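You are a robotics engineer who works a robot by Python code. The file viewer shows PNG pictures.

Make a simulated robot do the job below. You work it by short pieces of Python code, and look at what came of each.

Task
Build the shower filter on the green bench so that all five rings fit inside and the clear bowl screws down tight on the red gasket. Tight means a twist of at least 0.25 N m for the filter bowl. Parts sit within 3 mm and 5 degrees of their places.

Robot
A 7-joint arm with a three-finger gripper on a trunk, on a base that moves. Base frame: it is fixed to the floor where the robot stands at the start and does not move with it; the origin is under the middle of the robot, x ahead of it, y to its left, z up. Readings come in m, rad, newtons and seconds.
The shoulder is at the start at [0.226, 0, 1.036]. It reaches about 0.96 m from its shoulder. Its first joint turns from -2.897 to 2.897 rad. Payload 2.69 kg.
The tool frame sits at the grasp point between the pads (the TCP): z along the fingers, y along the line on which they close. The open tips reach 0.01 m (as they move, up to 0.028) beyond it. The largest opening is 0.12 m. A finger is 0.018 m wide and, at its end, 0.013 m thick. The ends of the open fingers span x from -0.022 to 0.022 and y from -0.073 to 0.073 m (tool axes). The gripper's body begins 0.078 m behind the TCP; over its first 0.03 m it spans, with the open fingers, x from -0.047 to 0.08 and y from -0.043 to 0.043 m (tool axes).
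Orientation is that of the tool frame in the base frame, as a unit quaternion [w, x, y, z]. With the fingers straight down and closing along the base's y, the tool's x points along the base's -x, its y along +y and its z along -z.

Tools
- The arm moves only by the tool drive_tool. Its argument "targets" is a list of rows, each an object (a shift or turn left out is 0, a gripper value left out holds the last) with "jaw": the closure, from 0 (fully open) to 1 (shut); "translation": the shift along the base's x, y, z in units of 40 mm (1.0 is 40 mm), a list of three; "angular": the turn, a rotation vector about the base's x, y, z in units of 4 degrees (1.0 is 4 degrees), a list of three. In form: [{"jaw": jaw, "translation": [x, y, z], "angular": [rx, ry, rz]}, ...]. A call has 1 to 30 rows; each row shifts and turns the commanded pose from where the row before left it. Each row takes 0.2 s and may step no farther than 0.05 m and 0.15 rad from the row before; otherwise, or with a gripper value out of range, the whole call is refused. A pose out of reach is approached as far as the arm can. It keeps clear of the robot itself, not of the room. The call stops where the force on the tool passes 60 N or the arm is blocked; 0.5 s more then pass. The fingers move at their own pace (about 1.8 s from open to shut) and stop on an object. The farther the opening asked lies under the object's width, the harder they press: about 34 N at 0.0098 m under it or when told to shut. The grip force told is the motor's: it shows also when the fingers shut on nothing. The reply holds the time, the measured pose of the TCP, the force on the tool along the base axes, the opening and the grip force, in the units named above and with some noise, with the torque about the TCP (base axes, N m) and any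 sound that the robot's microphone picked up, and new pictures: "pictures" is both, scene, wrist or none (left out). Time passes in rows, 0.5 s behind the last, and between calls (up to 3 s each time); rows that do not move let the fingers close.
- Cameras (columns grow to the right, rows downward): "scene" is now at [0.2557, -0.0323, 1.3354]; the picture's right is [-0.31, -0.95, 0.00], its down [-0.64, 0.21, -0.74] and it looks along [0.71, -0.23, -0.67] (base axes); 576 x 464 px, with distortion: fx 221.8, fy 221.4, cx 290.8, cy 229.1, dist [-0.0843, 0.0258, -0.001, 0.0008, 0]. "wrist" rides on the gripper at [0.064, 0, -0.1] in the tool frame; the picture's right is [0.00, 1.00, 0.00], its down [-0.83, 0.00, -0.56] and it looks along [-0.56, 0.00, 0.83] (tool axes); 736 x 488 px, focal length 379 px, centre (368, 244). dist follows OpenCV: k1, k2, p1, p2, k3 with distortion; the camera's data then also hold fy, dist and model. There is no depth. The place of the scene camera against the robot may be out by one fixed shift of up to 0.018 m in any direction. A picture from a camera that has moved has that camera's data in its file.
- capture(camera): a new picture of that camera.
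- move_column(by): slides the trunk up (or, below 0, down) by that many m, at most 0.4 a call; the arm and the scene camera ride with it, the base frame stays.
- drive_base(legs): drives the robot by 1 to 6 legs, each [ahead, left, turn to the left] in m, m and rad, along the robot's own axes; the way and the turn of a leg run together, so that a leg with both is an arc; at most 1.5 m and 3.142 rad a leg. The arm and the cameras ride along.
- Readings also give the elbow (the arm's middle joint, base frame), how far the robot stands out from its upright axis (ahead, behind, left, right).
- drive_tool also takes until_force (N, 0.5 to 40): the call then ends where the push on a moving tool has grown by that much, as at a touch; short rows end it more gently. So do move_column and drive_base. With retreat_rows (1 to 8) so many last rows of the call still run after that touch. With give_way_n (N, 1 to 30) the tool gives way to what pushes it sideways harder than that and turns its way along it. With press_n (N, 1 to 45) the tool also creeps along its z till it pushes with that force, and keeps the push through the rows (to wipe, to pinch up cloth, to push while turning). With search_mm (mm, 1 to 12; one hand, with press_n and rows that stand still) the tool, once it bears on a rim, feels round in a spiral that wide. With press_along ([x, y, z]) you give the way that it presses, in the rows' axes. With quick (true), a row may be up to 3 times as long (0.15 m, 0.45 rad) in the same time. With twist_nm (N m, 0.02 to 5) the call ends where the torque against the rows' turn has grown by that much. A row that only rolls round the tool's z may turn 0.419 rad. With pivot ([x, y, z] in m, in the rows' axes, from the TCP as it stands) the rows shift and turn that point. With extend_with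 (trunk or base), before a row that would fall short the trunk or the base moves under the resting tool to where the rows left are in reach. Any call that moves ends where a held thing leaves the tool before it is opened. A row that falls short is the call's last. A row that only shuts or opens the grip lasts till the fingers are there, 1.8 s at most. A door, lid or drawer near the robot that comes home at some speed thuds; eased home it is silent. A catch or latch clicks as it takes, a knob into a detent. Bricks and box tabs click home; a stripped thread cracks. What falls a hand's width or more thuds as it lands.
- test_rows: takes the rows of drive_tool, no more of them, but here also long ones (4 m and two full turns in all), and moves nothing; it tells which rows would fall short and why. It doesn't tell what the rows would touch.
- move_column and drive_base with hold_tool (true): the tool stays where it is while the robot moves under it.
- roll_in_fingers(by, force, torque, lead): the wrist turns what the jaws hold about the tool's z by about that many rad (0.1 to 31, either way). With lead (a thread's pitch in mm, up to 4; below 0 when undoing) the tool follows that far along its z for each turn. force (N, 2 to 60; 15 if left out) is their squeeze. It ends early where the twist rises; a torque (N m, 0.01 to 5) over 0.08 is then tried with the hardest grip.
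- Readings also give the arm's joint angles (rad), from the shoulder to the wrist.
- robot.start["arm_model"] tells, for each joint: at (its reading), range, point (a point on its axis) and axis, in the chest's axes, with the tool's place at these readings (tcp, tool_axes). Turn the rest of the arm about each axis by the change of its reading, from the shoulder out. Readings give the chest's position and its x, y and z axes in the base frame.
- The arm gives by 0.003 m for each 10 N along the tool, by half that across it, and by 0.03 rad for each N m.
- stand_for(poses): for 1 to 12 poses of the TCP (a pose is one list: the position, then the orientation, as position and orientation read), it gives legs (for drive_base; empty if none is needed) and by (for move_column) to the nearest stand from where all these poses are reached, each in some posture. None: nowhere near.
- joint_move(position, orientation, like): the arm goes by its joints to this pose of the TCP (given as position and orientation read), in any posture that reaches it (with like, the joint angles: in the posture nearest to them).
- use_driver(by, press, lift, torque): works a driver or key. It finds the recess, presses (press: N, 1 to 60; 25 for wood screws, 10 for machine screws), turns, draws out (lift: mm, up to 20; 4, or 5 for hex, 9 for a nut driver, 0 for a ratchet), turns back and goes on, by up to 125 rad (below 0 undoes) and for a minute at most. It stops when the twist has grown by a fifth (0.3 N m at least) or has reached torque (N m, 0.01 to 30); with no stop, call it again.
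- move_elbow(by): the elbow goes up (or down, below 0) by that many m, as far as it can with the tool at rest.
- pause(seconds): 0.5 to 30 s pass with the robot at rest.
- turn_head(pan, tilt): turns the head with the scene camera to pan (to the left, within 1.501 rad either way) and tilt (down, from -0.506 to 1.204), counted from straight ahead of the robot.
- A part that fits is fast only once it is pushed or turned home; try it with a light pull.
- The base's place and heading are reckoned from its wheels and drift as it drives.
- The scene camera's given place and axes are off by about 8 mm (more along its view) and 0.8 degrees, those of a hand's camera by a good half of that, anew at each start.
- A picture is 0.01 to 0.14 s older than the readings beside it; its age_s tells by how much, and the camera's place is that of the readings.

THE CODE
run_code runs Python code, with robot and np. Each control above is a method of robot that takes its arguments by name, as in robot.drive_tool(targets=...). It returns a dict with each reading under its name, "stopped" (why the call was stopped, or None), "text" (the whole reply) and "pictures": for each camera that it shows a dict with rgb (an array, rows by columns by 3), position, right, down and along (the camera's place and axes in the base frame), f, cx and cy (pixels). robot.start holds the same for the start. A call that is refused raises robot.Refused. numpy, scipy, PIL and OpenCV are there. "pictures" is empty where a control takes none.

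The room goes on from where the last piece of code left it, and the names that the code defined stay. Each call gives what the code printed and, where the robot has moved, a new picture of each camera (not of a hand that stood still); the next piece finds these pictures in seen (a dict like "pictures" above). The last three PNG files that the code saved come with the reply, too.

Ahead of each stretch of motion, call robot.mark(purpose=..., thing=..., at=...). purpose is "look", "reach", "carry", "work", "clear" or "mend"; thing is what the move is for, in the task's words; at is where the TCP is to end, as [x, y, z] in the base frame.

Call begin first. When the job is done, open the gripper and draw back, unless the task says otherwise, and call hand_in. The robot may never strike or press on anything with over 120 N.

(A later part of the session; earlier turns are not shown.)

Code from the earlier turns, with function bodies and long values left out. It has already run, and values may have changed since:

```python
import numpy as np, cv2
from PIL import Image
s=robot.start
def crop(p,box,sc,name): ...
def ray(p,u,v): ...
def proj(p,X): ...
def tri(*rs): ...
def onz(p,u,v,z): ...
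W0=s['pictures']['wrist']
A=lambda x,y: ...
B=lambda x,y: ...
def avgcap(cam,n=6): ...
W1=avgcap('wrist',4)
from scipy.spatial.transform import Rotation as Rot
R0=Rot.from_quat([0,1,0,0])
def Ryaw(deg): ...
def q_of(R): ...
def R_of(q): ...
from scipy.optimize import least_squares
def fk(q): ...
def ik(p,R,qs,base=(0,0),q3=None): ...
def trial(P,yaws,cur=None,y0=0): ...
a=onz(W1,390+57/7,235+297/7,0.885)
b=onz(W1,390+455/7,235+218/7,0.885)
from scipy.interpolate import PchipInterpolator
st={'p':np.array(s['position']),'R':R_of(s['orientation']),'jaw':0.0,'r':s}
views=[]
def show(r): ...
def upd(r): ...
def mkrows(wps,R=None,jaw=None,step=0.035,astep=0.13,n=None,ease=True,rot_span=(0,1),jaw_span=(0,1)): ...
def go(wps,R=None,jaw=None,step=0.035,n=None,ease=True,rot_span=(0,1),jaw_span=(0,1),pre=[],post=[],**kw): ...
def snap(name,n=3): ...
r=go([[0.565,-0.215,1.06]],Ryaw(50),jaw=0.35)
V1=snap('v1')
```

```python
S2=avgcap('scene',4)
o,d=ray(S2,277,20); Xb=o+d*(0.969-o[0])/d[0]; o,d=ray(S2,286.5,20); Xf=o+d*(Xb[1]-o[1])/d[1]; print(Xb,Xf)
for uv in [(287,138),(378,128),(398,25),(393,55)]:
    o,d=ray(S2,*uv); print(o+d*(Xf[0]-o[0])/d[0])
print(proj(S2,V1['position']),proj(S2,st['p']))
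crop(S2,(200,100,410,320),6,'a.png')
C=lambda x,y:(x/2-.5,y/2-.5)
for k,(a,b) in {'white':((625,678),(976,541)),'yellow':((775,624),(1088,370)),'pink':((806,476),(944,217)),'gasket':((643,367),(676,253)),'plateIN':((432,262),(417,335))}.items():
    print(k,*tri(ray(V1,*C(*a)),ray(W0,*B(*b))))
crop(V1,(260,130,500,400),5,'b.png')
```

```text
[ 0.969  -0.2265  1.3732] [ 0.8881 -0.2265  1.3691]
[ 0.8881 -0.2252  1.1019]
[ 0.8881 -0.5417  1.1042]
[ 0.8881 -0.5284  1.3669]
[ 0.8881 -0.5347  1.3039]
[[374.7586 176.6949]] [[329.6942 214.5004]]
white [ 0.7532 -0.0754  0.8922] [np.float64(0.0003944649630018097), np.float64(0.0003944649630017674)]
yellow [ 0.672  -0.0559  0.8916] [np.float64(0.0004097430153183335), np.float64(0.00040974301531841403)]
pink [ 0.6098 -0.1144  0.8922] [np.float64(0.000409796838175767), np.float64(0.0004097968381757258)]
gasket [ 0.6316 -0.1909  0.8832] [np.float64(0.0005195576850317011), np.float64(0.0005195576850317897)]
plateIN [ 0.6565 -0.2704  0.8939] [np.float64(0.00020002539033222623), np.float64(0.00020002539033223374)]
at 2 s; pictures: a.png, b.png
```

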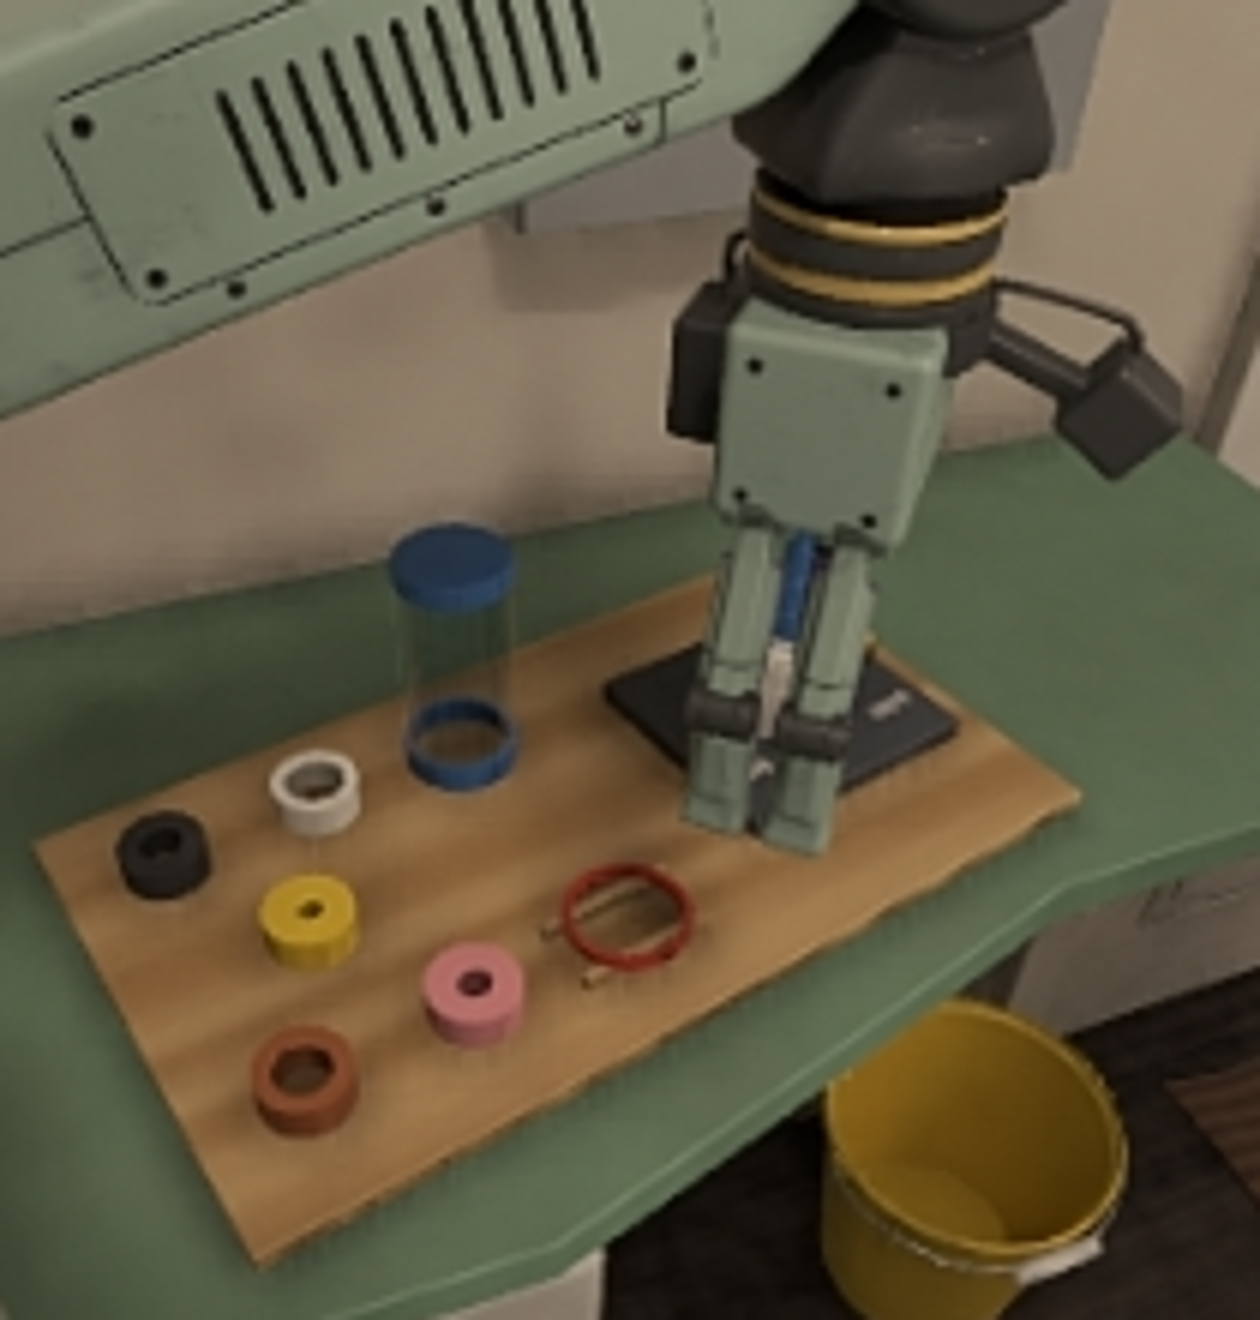

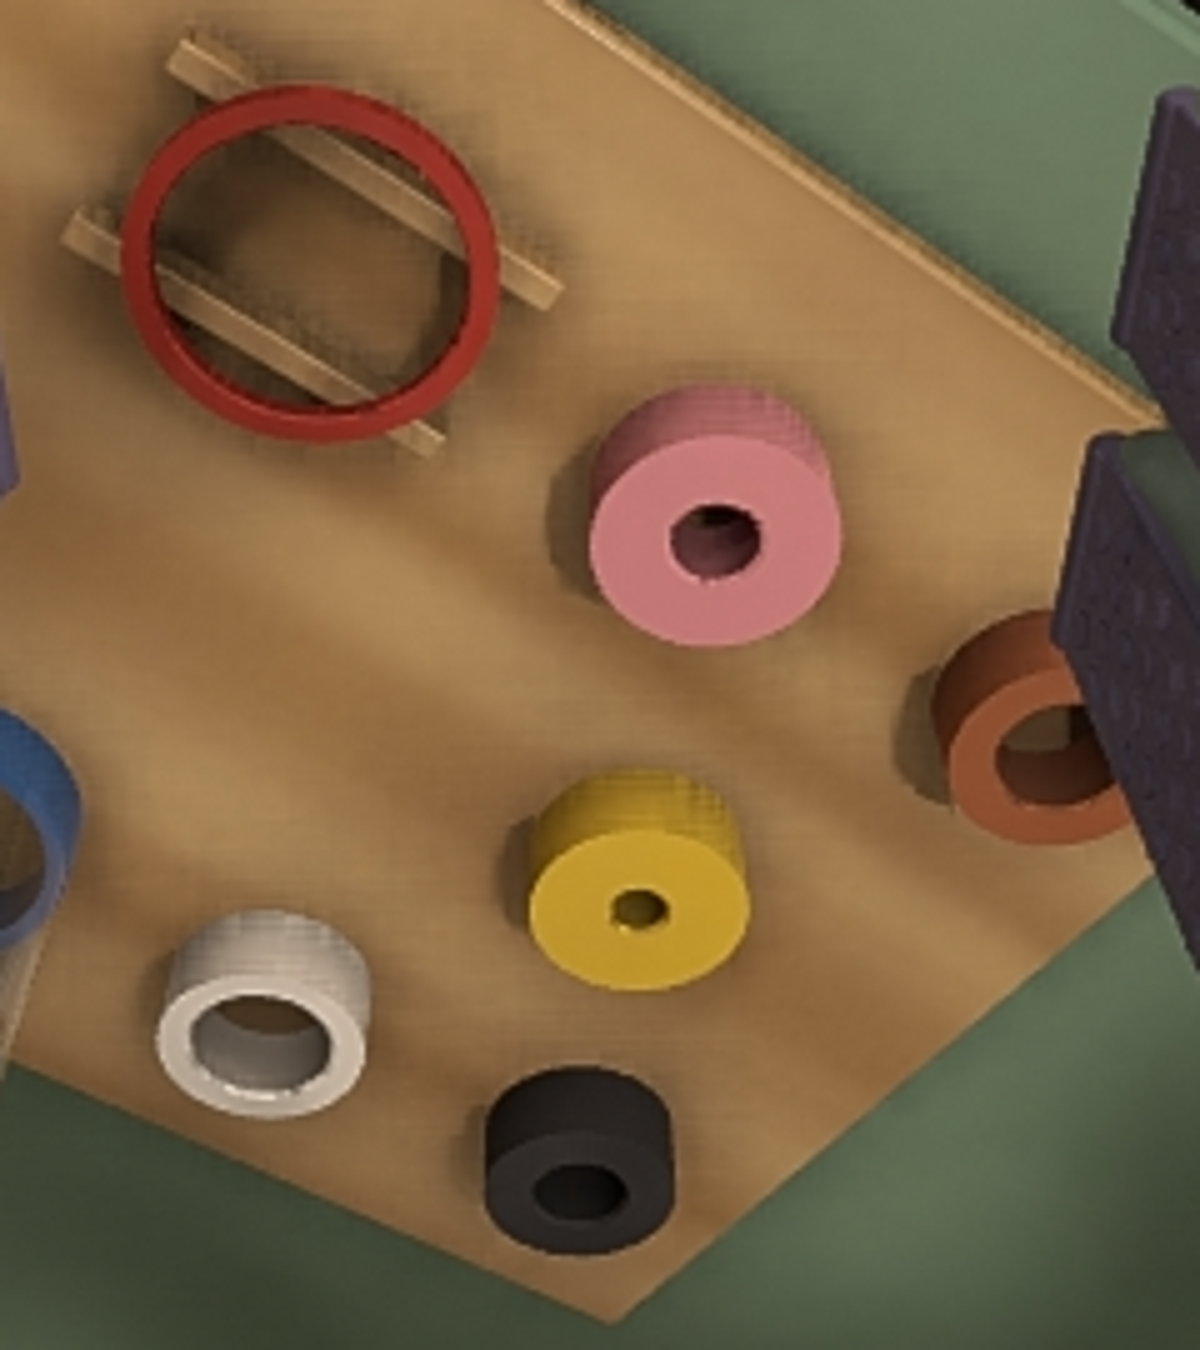

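```python
def chk(r,p=None):
    x,Rm,el=fk(np.array(r['joint angles'])); x=x+np.array(r['chest position'])
    print('fk',x,(Rot.from_matrix(Rm)*R0.inv()).as_euler('ZYX',degrees=True),'read',r['position'],r['orientation'],r['robot x, y, heading'],r['chest axes'])
    if p is not None:
        R=R_of(r['orientation']); print(' cam in tool',R.inv().apply(p['position']-np.array(r['position'])),R.inv().apply(p['right']),R.inv().apply(p['along']))
chk(s,W1);chk(r,V1);chk(r,seen['wrist'])
V1['rd']=r;W1['rd']=s
def snap(name,n=3):
    p=avgcap('wrist',n); p['tcp']=st['p'].copy(); p['R']=st['R']; p['w']=st['r']['gripper_width']; p['name']=name; p['rd']=st['r']; views.append(p); return p
r=go([[0.615,-0.196,1.01],[0.631,-0.191,0.95]],Ryaw(104.7),rot_span=(0,0.85))
V2=snap('v2'); chk(r,V2)
crop(V2,(0,0,736,488),2,'a.png')
```

```text
fk [ 0.3951 -0.2664  1.1465] [ 0.0688 -0.0443  0.0586] read [0.3943, -0.2665, 1.1479] [0.0, 0.0, 1.0, 0.0] [0.0, 0.0009, 0.003] [[1.0, 0.0, 0.0], [0.0, 1.0, 0.0], [0.0, 0.0, 1.0]]
 cam in tool [ 0.063  -0.0008 -0.0997] [ 0.0063  1.     -0.0001] [-0.5551  0.0035  0.8318]
fk [ 0.5641 -0.2155  1.0591] [50.0528  0.2103 -0.2811] read [0.5641, -0.2142, 1.0592] [0.001, -0.424, 0.906, -0.003] [0.0, 0.0009, 0.003] [[1.0, 0.0, 0.0001], [0.0, 1.0, -0.0001], [-0.0001, 0.0001, 1.0]]
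 cam in tool [ 0.065  -0.0002 -0.0989] [ 0.0029  1.0001 -0.003 ] [-0.5549  0.004   0.832 ]
fk [ 0.5641 -0.2155  1.0591] [50.0528  0.2103 -0.2811] read [0.5641, -0.2142, 1.0592] [0.001, -0.424, 0.906, -0.003] [0.0, 0.0009, 0.003] [[1.0, 0.0, 0.0001], [0.0, 1.0, -0.0001], [-0.0001, 0.0001, 1.0]]
 cam in tool [ 0.065  -0.0002 -0.0989] [ 0.0029  1.0001 -0.003 ] [-0.5549  0.004   0.832 ]
t 5.0 p [0.6314, -0.1917, 0.9476] ypr [104.54  -0.13   0.39] F [-0.7, 0.0, -0.6] T [0.0, 0.02, 0.02] w 0.0781 ff 0.0 stop None q [-0.572, 1.92, 1.422, 1.908, 1.185, 1.592, -0.047] chest [0.126, -0.0001, 1.0356]
   extra {"joints allow a turn about the tool's z of": [3.142, -2.967]}
fk [ 0.6312 -0.1925  0.9479] [104.4292  -0.1922   0.4331] read [0.6314, -0.1917, 0.9476] [0.002, 0.791, -0.612, -0.003] [0.0, 0.0009, 0.003] [[1.0, 0.0, 0.0], [0.0, 1.0, 0.0], [0.0, 0.0, 1.0]]
 cam in tool [ 0.0639 -0.0004 -0.1001] [ 0.0052  1.     -0.0017] [-0.5556  0.0042  0.8314]
at 5 s; pictures: scene, wrist, a.png
```

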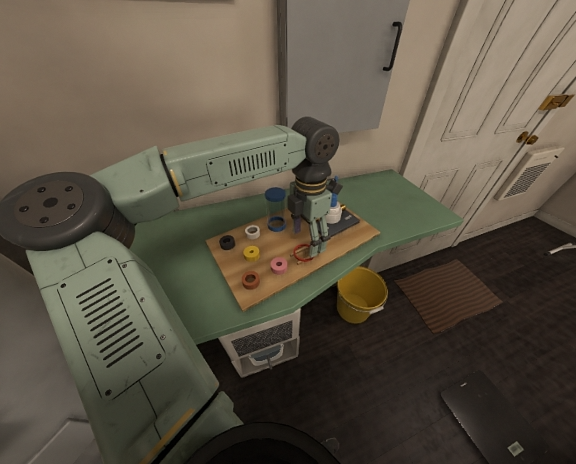

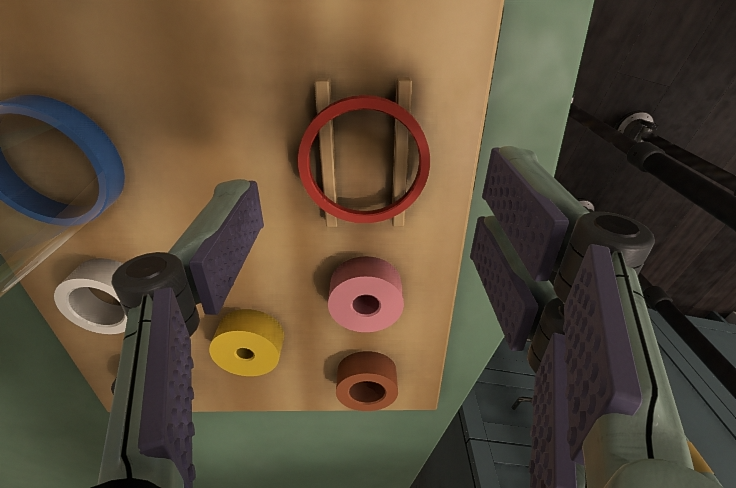

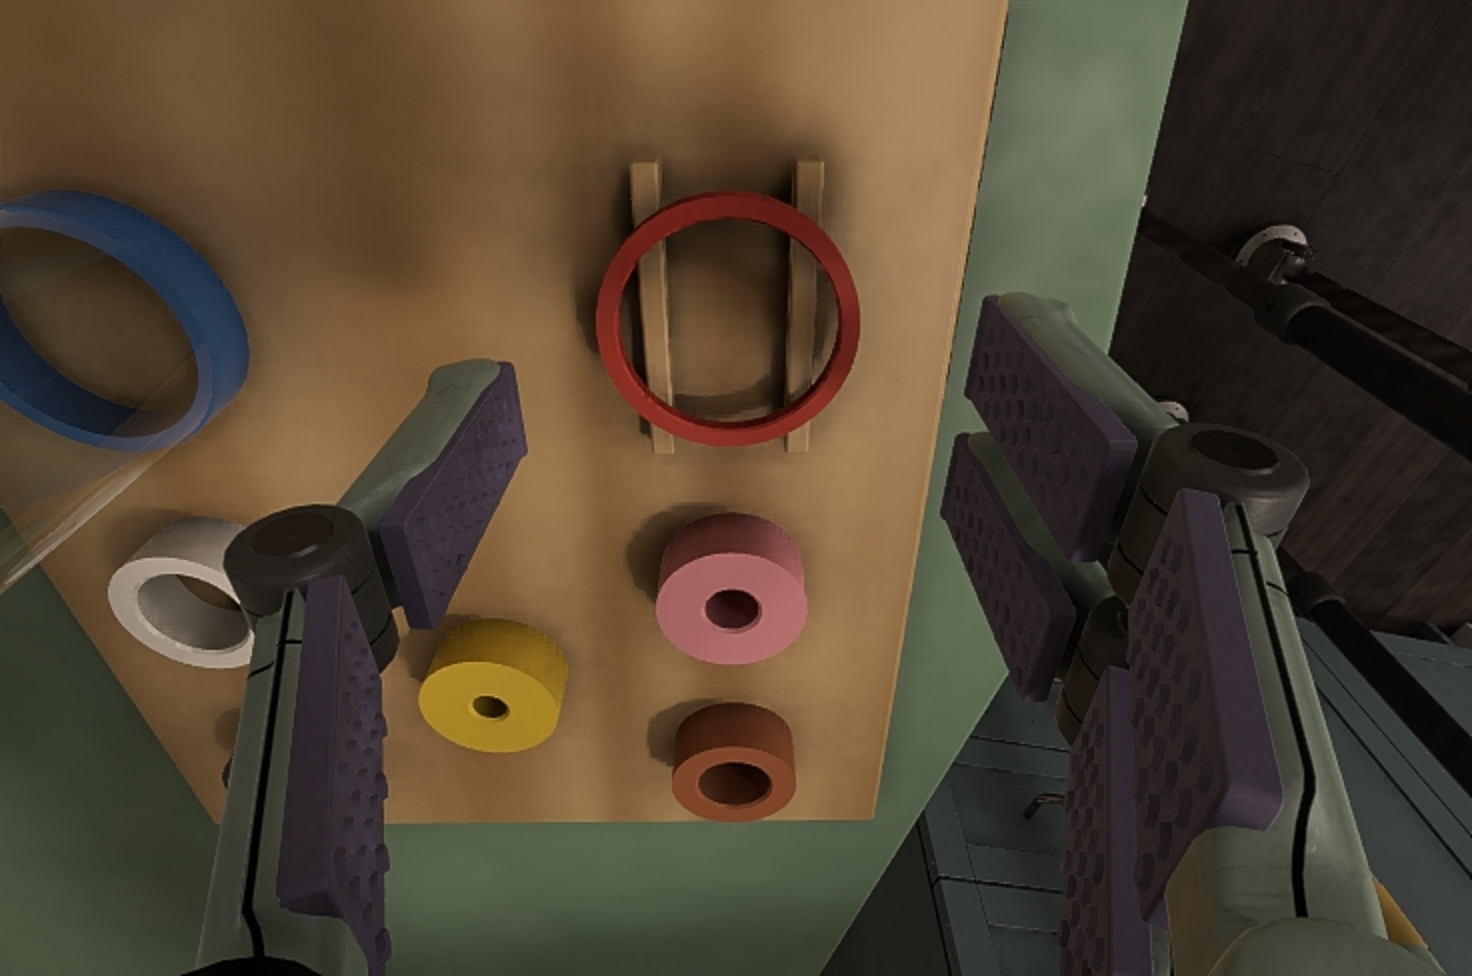

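```python
from scipy.ndimage import map_coordinates, gaussian_filter
def corr(p,h):
    M=np.stack([p['right'],p['down'],p['along']],1); U,_,Vt=np.linalg.svd(M); M=U@Vt
    M2=M@Rot.from_rotvec(h[3:6]).as_matrix()
    return {'position':p['position']+M@h[:3],'right':M2[:,0],'down':M2[:,1],'along':M2[:,2],'f':p['f']*(1+h[6]),'cx':p['cx']-0.5,'cy':p['cy']-0.5,'rgb':p['rgb']}
obs={'white':[(W1,B(976,541)),(V1,C(625,678))],'yellow':[(W1,B(1088,370)),(V1,C(775,624)),(V2,C(490,707))],'pink':[(W1,B(944,217)),(V1,C(806,476)),(V2,C(732,610))],
'gasket':[(W1,B(676,255)),(V1,C(643,367)),(V2,C(728,326))],'plateIN':[(W1,B(417,335)),(V1,C(432,262))],'brown':[(V1,C(945,562)),(V2,C(734,784))],'black':[(W1,B(1213,502)),(V1,C(752,736))],
's1':[(V1,C(590,284)),(V2,C(811,163))],'s2':[(V1,C(548,354)),(V2,C(645,163))],'s3':[(V1,C(742,379)),(V2,C(797,452))],'s4':[(V1,C(695,439)),(V2,C(664,453))]}
keys=list(obs); X0=np.array([tri(*[ray(p,*uv) for p,uv in obs[k]])[0] for k in keys])
def res(x):
    h=x[:7];X=x[7:].reshape(-1,3);o=[h[:3]/0.003*0.5,h[3:6]/0.006*0.5,[h[6]/0.002*0.5]]
    for k,Xk in zip(keys,X):
        for p,uv in obs[k]: o.append(proj(corr(p,h),Xk)[0]-uv)
    return np.concatenate(o)
sol=least_squares(res,np.r_[np.zeros(7),X0.ravel()],x_scale=0.001); H=sol.x[:7]; print(H,np.sqrt(np.mean(sol.fun**2)))
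PT=dict(zip(keys,sol.x[7:].reshape(-1,3)))
for k in keys: print(k,PT[k])
crop(V2,(285,70,445,240),7,'a.png'); crop(V2,(195,245,425,420),6,'b.png'); crop(V1,(0,90,180,240),7,'c.png')
```

```text
[ 0.0012  0.0017  0.0014  0.0021 -0.001  -0.0079 -0.0005] 0.24736085266197094
white [ 0.7519 -0.0735  0.893 ]
yellow [ 0.6706 -0.055   0.8925]
pink [ 0.6098 -0.1129  0.8926]
gasket [ 0.6313 -0.1894  0.8858]
plateIN [ 0.6578 -0.268   0.8942]
brown [ 0.5887 -0.0364  0.8918]
black [0.731  0.0029 0.892 ]
s1 [ 0.624  -0.2264  0.8847]
s2 [ 0.6561 -0.2177  0.8851]
s3 [ 0.6055 -0.1602  0.8826]
s4 [ 0.638  -0.1514  0.8829]
at 5 s; pictures: a.png, b.png, c.png
```

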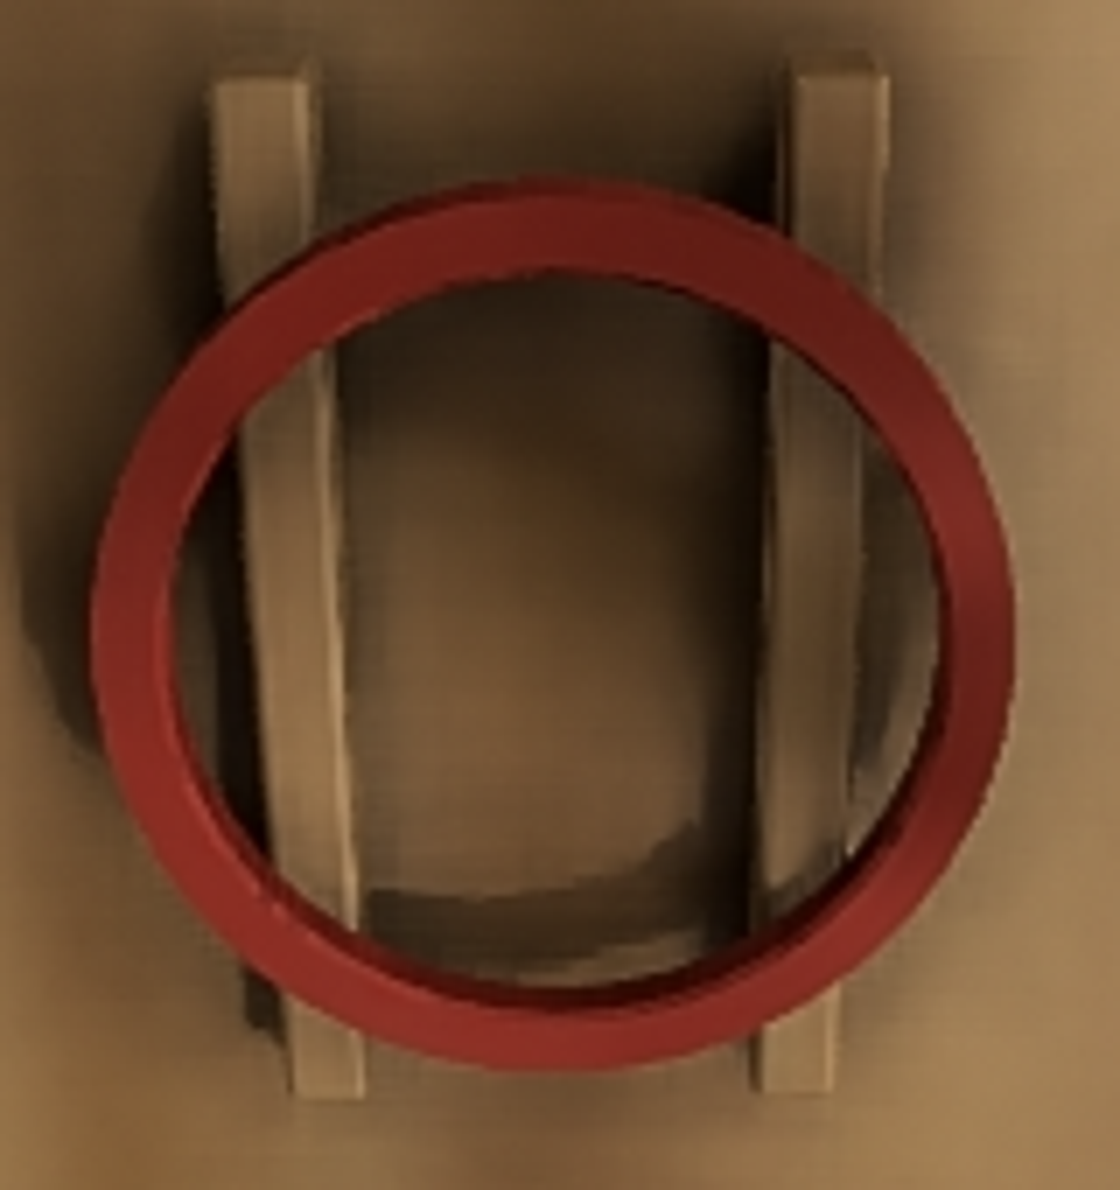

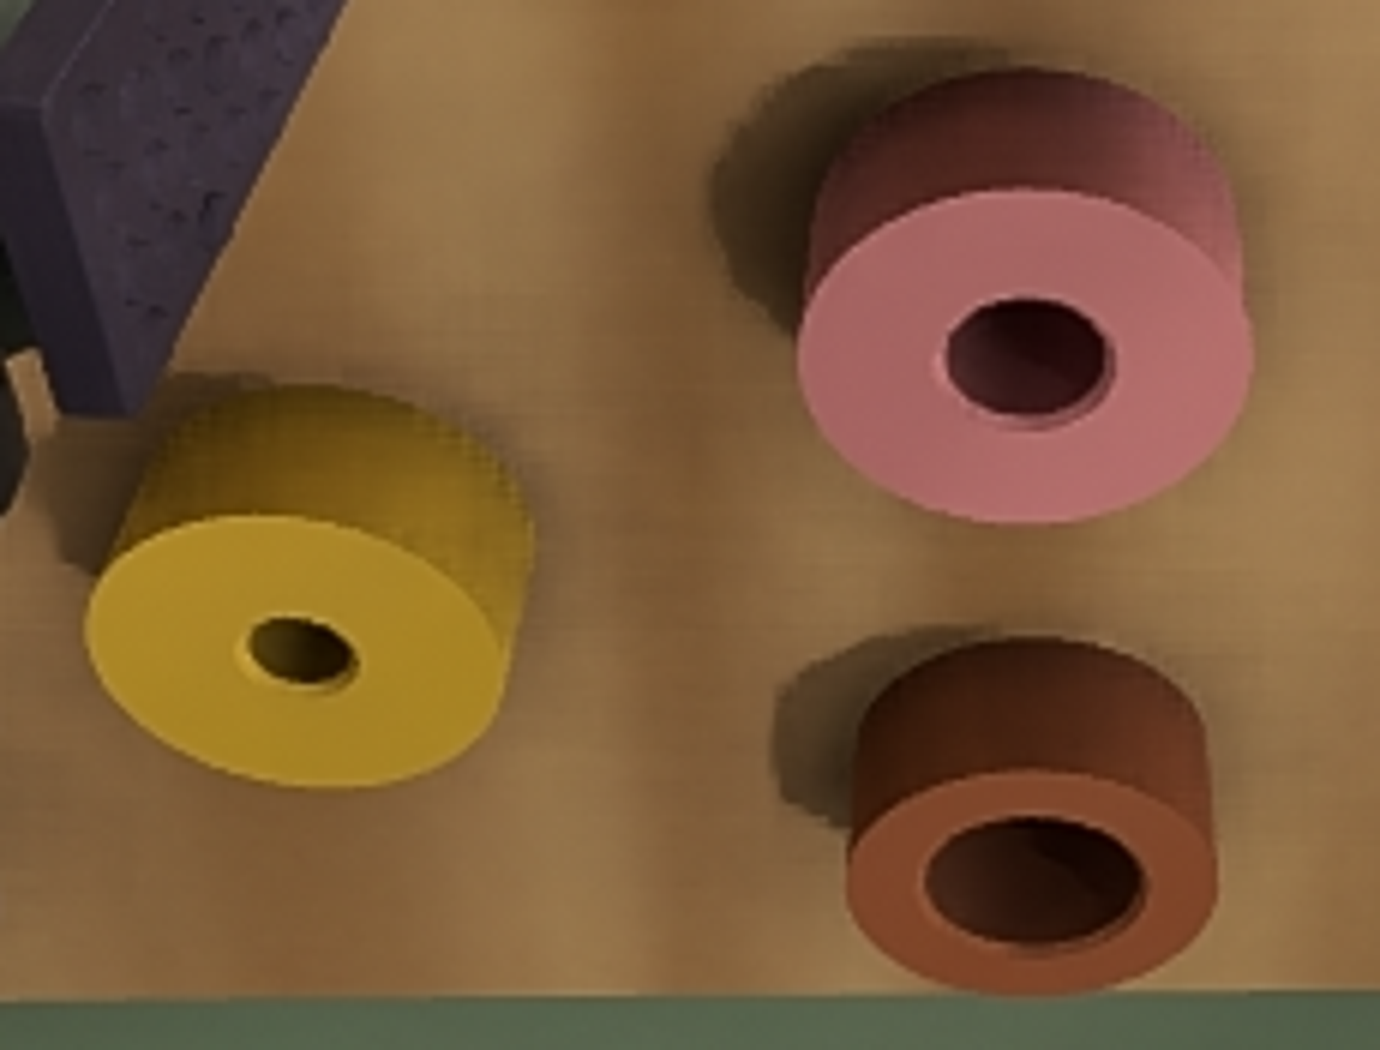

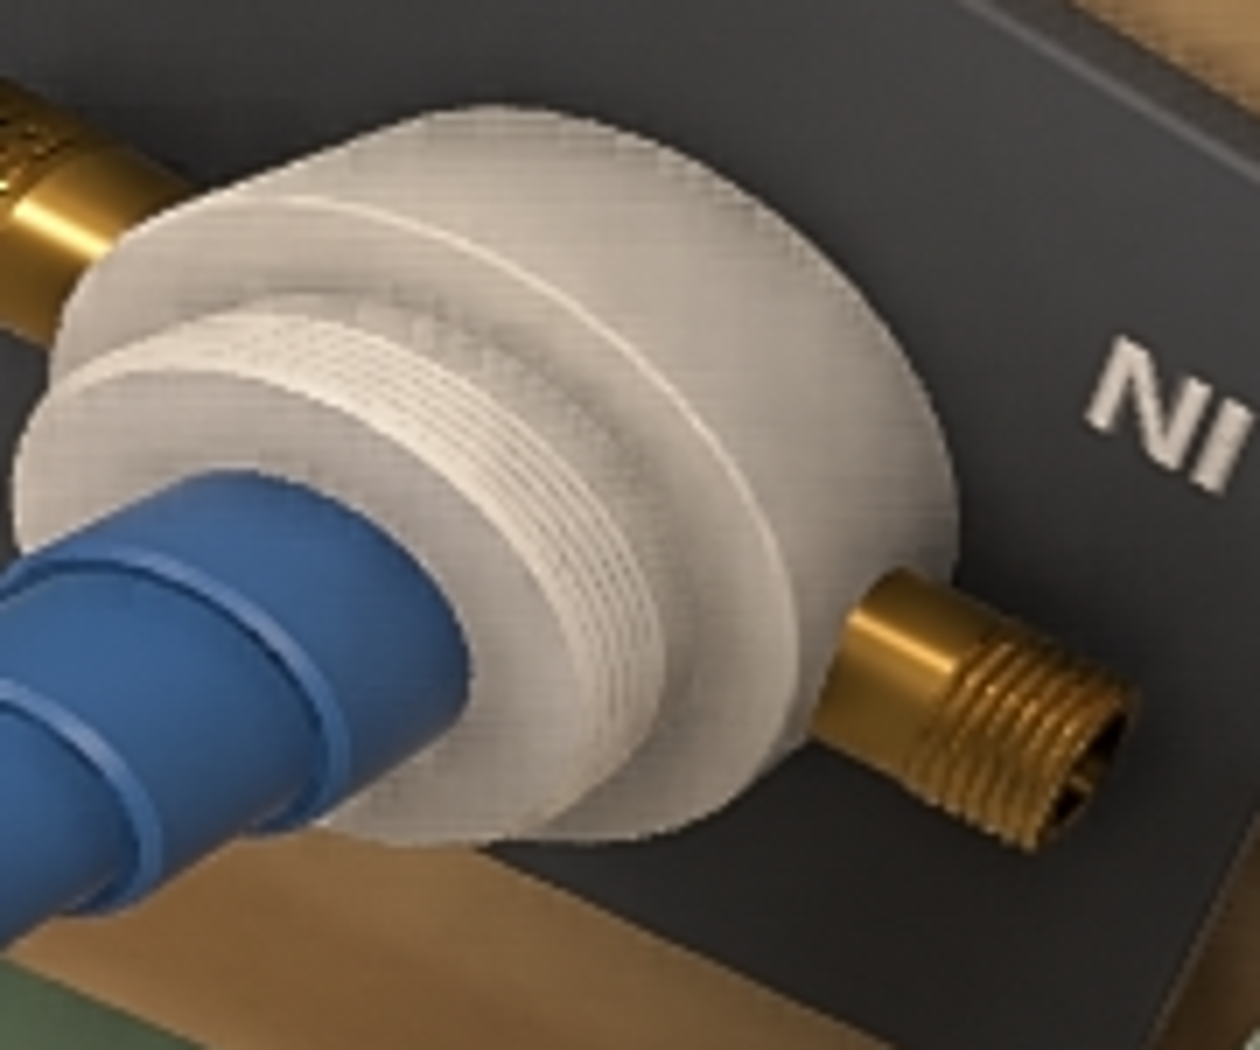

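```python
par={'rz':0.8925,'rb':0.8745,'rr':0.021,'gz':0.886,'gb':0.883,'gro':0.029,'gri':0.024,
     'hx':0.735,'hy':-0.318,'sz':0.922,'sr':0.031,'nz':0.940,'nr':0.023,'pz':0.893,'p1r':0.013,'p1z':0.958}
for k,rr in dict(white=.014,brown=.012,black=.0098,pink=.0075,yellow=.0053,gasket=0).items():
    par[k+'x'],par[k+'y']=PT[k][:2]
    if rr: par[k+'r']=rr
for i in range(7): par['h%d'%i]=H[i]
getH=lambda P:np.array([P['h%d'%i] for i in range(7)])
def circ(c,r,a): return np.array(c)+r*np.stack([np.cos(a),np.sin(a),0*a],1)
def edges(cam,c,r,vis='all',win=2.0,n=72,thr=4,excl=None):
    a=np.linspace(0,2*np.pi,n,endpoint=False); X=circ(c,r,a)
    v=cam['position']-X; facing=(v[:,0]*np.cos(a)+v[:,1]*np.sin(a))/np.linalg.norm(v[:,:2],axis=1)
    if vis=='near': a=a[facing>0.15]
    if vis=='far': a=a[facing<-0.15]
    uv=proj(cam,circ(c,r,a)); t=proj(cam,circ(c,r,a+1e-3))-uv; t/=np.linalg.norm(t,axis=1)[:,None]; nn=np.stack([t[:,1],-t[:,0]],1)
    im=cam['rgb'].astype(float); ss=np.arange(-win-0.75,win+0.76,0.125); out=[]
    for p,nv,tv in zip(uv,nn,t):
        if not(4<p[0]<im.shape[1]-5 and 4<p[1]<im.shape[0]-5): continue
        if excl is not None and excl[int(p[1]),int(p[0])]: continue
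        pr=0
        for k in(-1,0,1):
            q=p+np.outer(ss,nv)+k*tv
            pr=pr+np.stack([map_coordinates(im[...,ch],[q[:,1],q[:,0]],order=1) for ch in range(3)],1)/3
        g=np.linalg.norm(pr[12:]-pr[:-12],axis=1); g=gaussian_filter(g,2,mode='nearest'); j=g.argmax()
        if j==0 or j==len(g)-1 or g[j]<thr: continue
        out.append(p+ss[6+j]*nv)
    return np.array(out).reshape(-1,2)
def cres(cam,c,r,E):
    d=np.outer((E[:,0]-cam['cx'])/cam['f'],cam['right'])+np.outer((E[:,1]-cam['cy'])/cam['f'],cam['down'])+cam['along']
    X=cam['position']+d*((c[2]-cam['position'][2])/d[:,2])[:,None]
    a=np.arctan2(X[:,1]-c[1],X[:,0]-c[0]); uv=proj(cam,circ(c,r,a)); t=proj(cam,circ(c,r,a+1e-3))-uv; t/=np.linalg.norm(t,axis=1)[:,None]
    return (E[:,0]-uv[:,0])*t[:,1]-(E[:,1]-uv[:,1])*t[:,0]
def mask(*polys):
    m=np.zeros((488,736),np.uint8)
    for p in polys: cv2.fillPoly(m,[np.array(p,np.int32)],1)
    return cv2.dilate(m,np.ones((7,7),np.uint8))>0
M78=mask([(255,180),(264,226),(217,314),(198,312),(195,488),(95,488),(112,265),(215,182)],[(492,146),(470,258),(530,350),(530,488),(736,488),(655,220),(530,146)])
W1['ex']=mask([(578,165),(537,280),(612,395),(590,488),(736,488),(736,250),(610,165)]);V1['ex']=M78;V2['ex']=M78
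items=[]  # (view,(x,y,z,r names),vis,fixedpts)
def addring(v,k):
    items.append([v,(k+'x',k+'y','rz','rr'),'all',None]);items.append([v,(k+'x',k+'y','rb','rr'),'near',None])
def addg(v):
    for z,r_,vis in(('gz','gro','far'),('gb','gro','near'),('gz','gri','near'),('gb','gri','far')): items.append([v,('gasketx','gaskety',z,r_),vis,None])
for v,ks in((W1,'white yellow pink'),(V1,'white yellow pink brown black'),(V2,'white yellow pink brown')):
    for k in ks.split(): addring(v,k)
    addg(v)
c7=lambda L:np.array([(x/7-.5,90+y/7-.5) for x,y in L]); c8=lambda L:np.array([(275+x/8-.5,315+y/8-.5) for x,y in L])
items+= [[V1,('hx','hy','sz','sr'),'',c7([(52,360),(110,250),(290,198),(450,235),(620,345),(740,480),(797,640),(760,775),(600,843)])],
 [V1,('hx','hy','nz','nr'),'',c7([(15,500),(60,400),(180,368),(350,415),(500,530),(578,670),(550,795),(420,845)])],
 [V1,('hx','hy','pz','sr'),'',c7([(500,104),(650,140),(800,240),(910,370),(958,520)])],
 [V1,('hx','hy','nz','p1r'),'',c7([(235,470),(340,500),(430,575),(471,670)])],
 [W1,('hx','hy','sz','sr'),'',c8([(215,385),(290,300),(410,272),(540,305),(612,390),(580,465)])],
 [W1,('hx','hy','nz','nr'),'',c8([(250,490),(300,425),(400,402),(500,430),(548,495)])],
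 [W1,('hx','hy','pz','sr'),'',c8([(270,180),(420,126),(560,175)])],
 [W1,('hx','hy','nz','p1r'),'',c8([(330,462),(400,438),(470,462)])]]
def BA(iters=3,win=2.0,free=None):
    global par
    for it in range(iters):
        h=getH(par); data=[]
        for v,nm,vis,E in items:
            if E is None: E=edges(corr(v,h),[par[n] for n in nm[:3]],par[nm[3]],vis,win,excl=v.get('ex'))
            if len(E): data.append((v,nm,E))
        names=sorted({n for _,nm,_ in data for n in nm})+['h%d'%i for i in range(7)] if free is None else free
        def f(x):
            P=dict(par);P.update(zip(names,x));h=getH(P);cams={}
            o=[h[:3]/0.003,h[3:6]/0.006,[h[6]/0.001]]
            for v,nm,E in data:
                if id(v) not in cams: cams[id(v)]=corr(v,h)
                o.append(cres(cams[id(v)],[P[n] for n in nm[:3]],P[nm[3]],E))
            return np.concatenate(o)
        so=least_squares(f,[par[n] for n in names],x_scale=0.001,loss='soft_l1',f_scale=0.4); par.update(zip(names,so.x))
    print('n',len(so.fun),'med',np.median(abs(so.fun)),'rms',np.sqrt(np.mean(so.fun**2)));print({k:round(float(v),4) for k,v in par.items()})
    return data
data=BA()
def overlay(v,circles,box,sc,name,pts=None):
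    cam=corr(v,getH(par)); im=np.array(Image.fromarray(v['rgb']).crop(box).resize(((box[2]-box[0])*sc,(box[3]-box[1])*sc),Image.BICUBIC))
    for c,r_ in circles:
        for p in proj(cam,circ(c,r_,np.linspace(0,6.283,60))): cv2.circle(im,tuple(int(round(t)) for t in (p+.5-box[:2])*sc-.5),1,(0,255,0),-1)
    if pts is not None:
        for p in pts: cv2.circle(im,tuple(int(round(t)) for t in (np.array(p)+.5-box[:2])*sc-.5),2,(0,255,255),-1)
    Image.fromarray(im).save(name)
overlay(V2,[([par[n] for n in nm[:3]],par[nm[3]]) for v,nm,E in data if v is V2],(180,70,560,420),4,'a.png')
crop(V2,(170,160,290,330),7,'b.png');crop(V2,(455,135,585,360),6,'c.png')
```

```text
n 1517 med 0.1263386410760029 rms 0.361614490674971
{'rz': 0.8933, 'rb': 0.8756, 'rr': 0.0208, 'gz': 0.8889, 'gb': 0.8836, 'gro': 0.0291, 'gri': 0.0251, 'hx': 0.7445, 'hy': -0.3156, 'sz': 0.9223, 'sr': 0.0324, 'nz': 0.9395, 'nr': 0.023, 'pz': 0.8921, 'p1r': 0.0139, 'p1z': 0.958, 'whitex': 0.7534, 'whitey': -0.0712, 'whiter': 0.014, 'brownx': 0.5885, 'browny': -0.0366, 'brownr': 0.012, 'blackx': 0.7313, 'blacky': 0.0046, 'blackr': 0.0098, 'pinkx': 0.6103, 'pinky': -0.1126, 'pinkr': 0.0075, 'yellowx': 0.6708, 'yellowy': -0.0539, 'yellowr': 0.0053, 'gasketx': 0.6322, 'gaskety': -0.1889, 'h0': -0.0003, 'h1': 0.0004, 'h2': 0.0002, 'h3': -0.0035, 'h4': 0.0024, 'h5': -0.0155, 'h6': 0.0038}
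at 5 s; pictures: a.png, b.png, c.png
```

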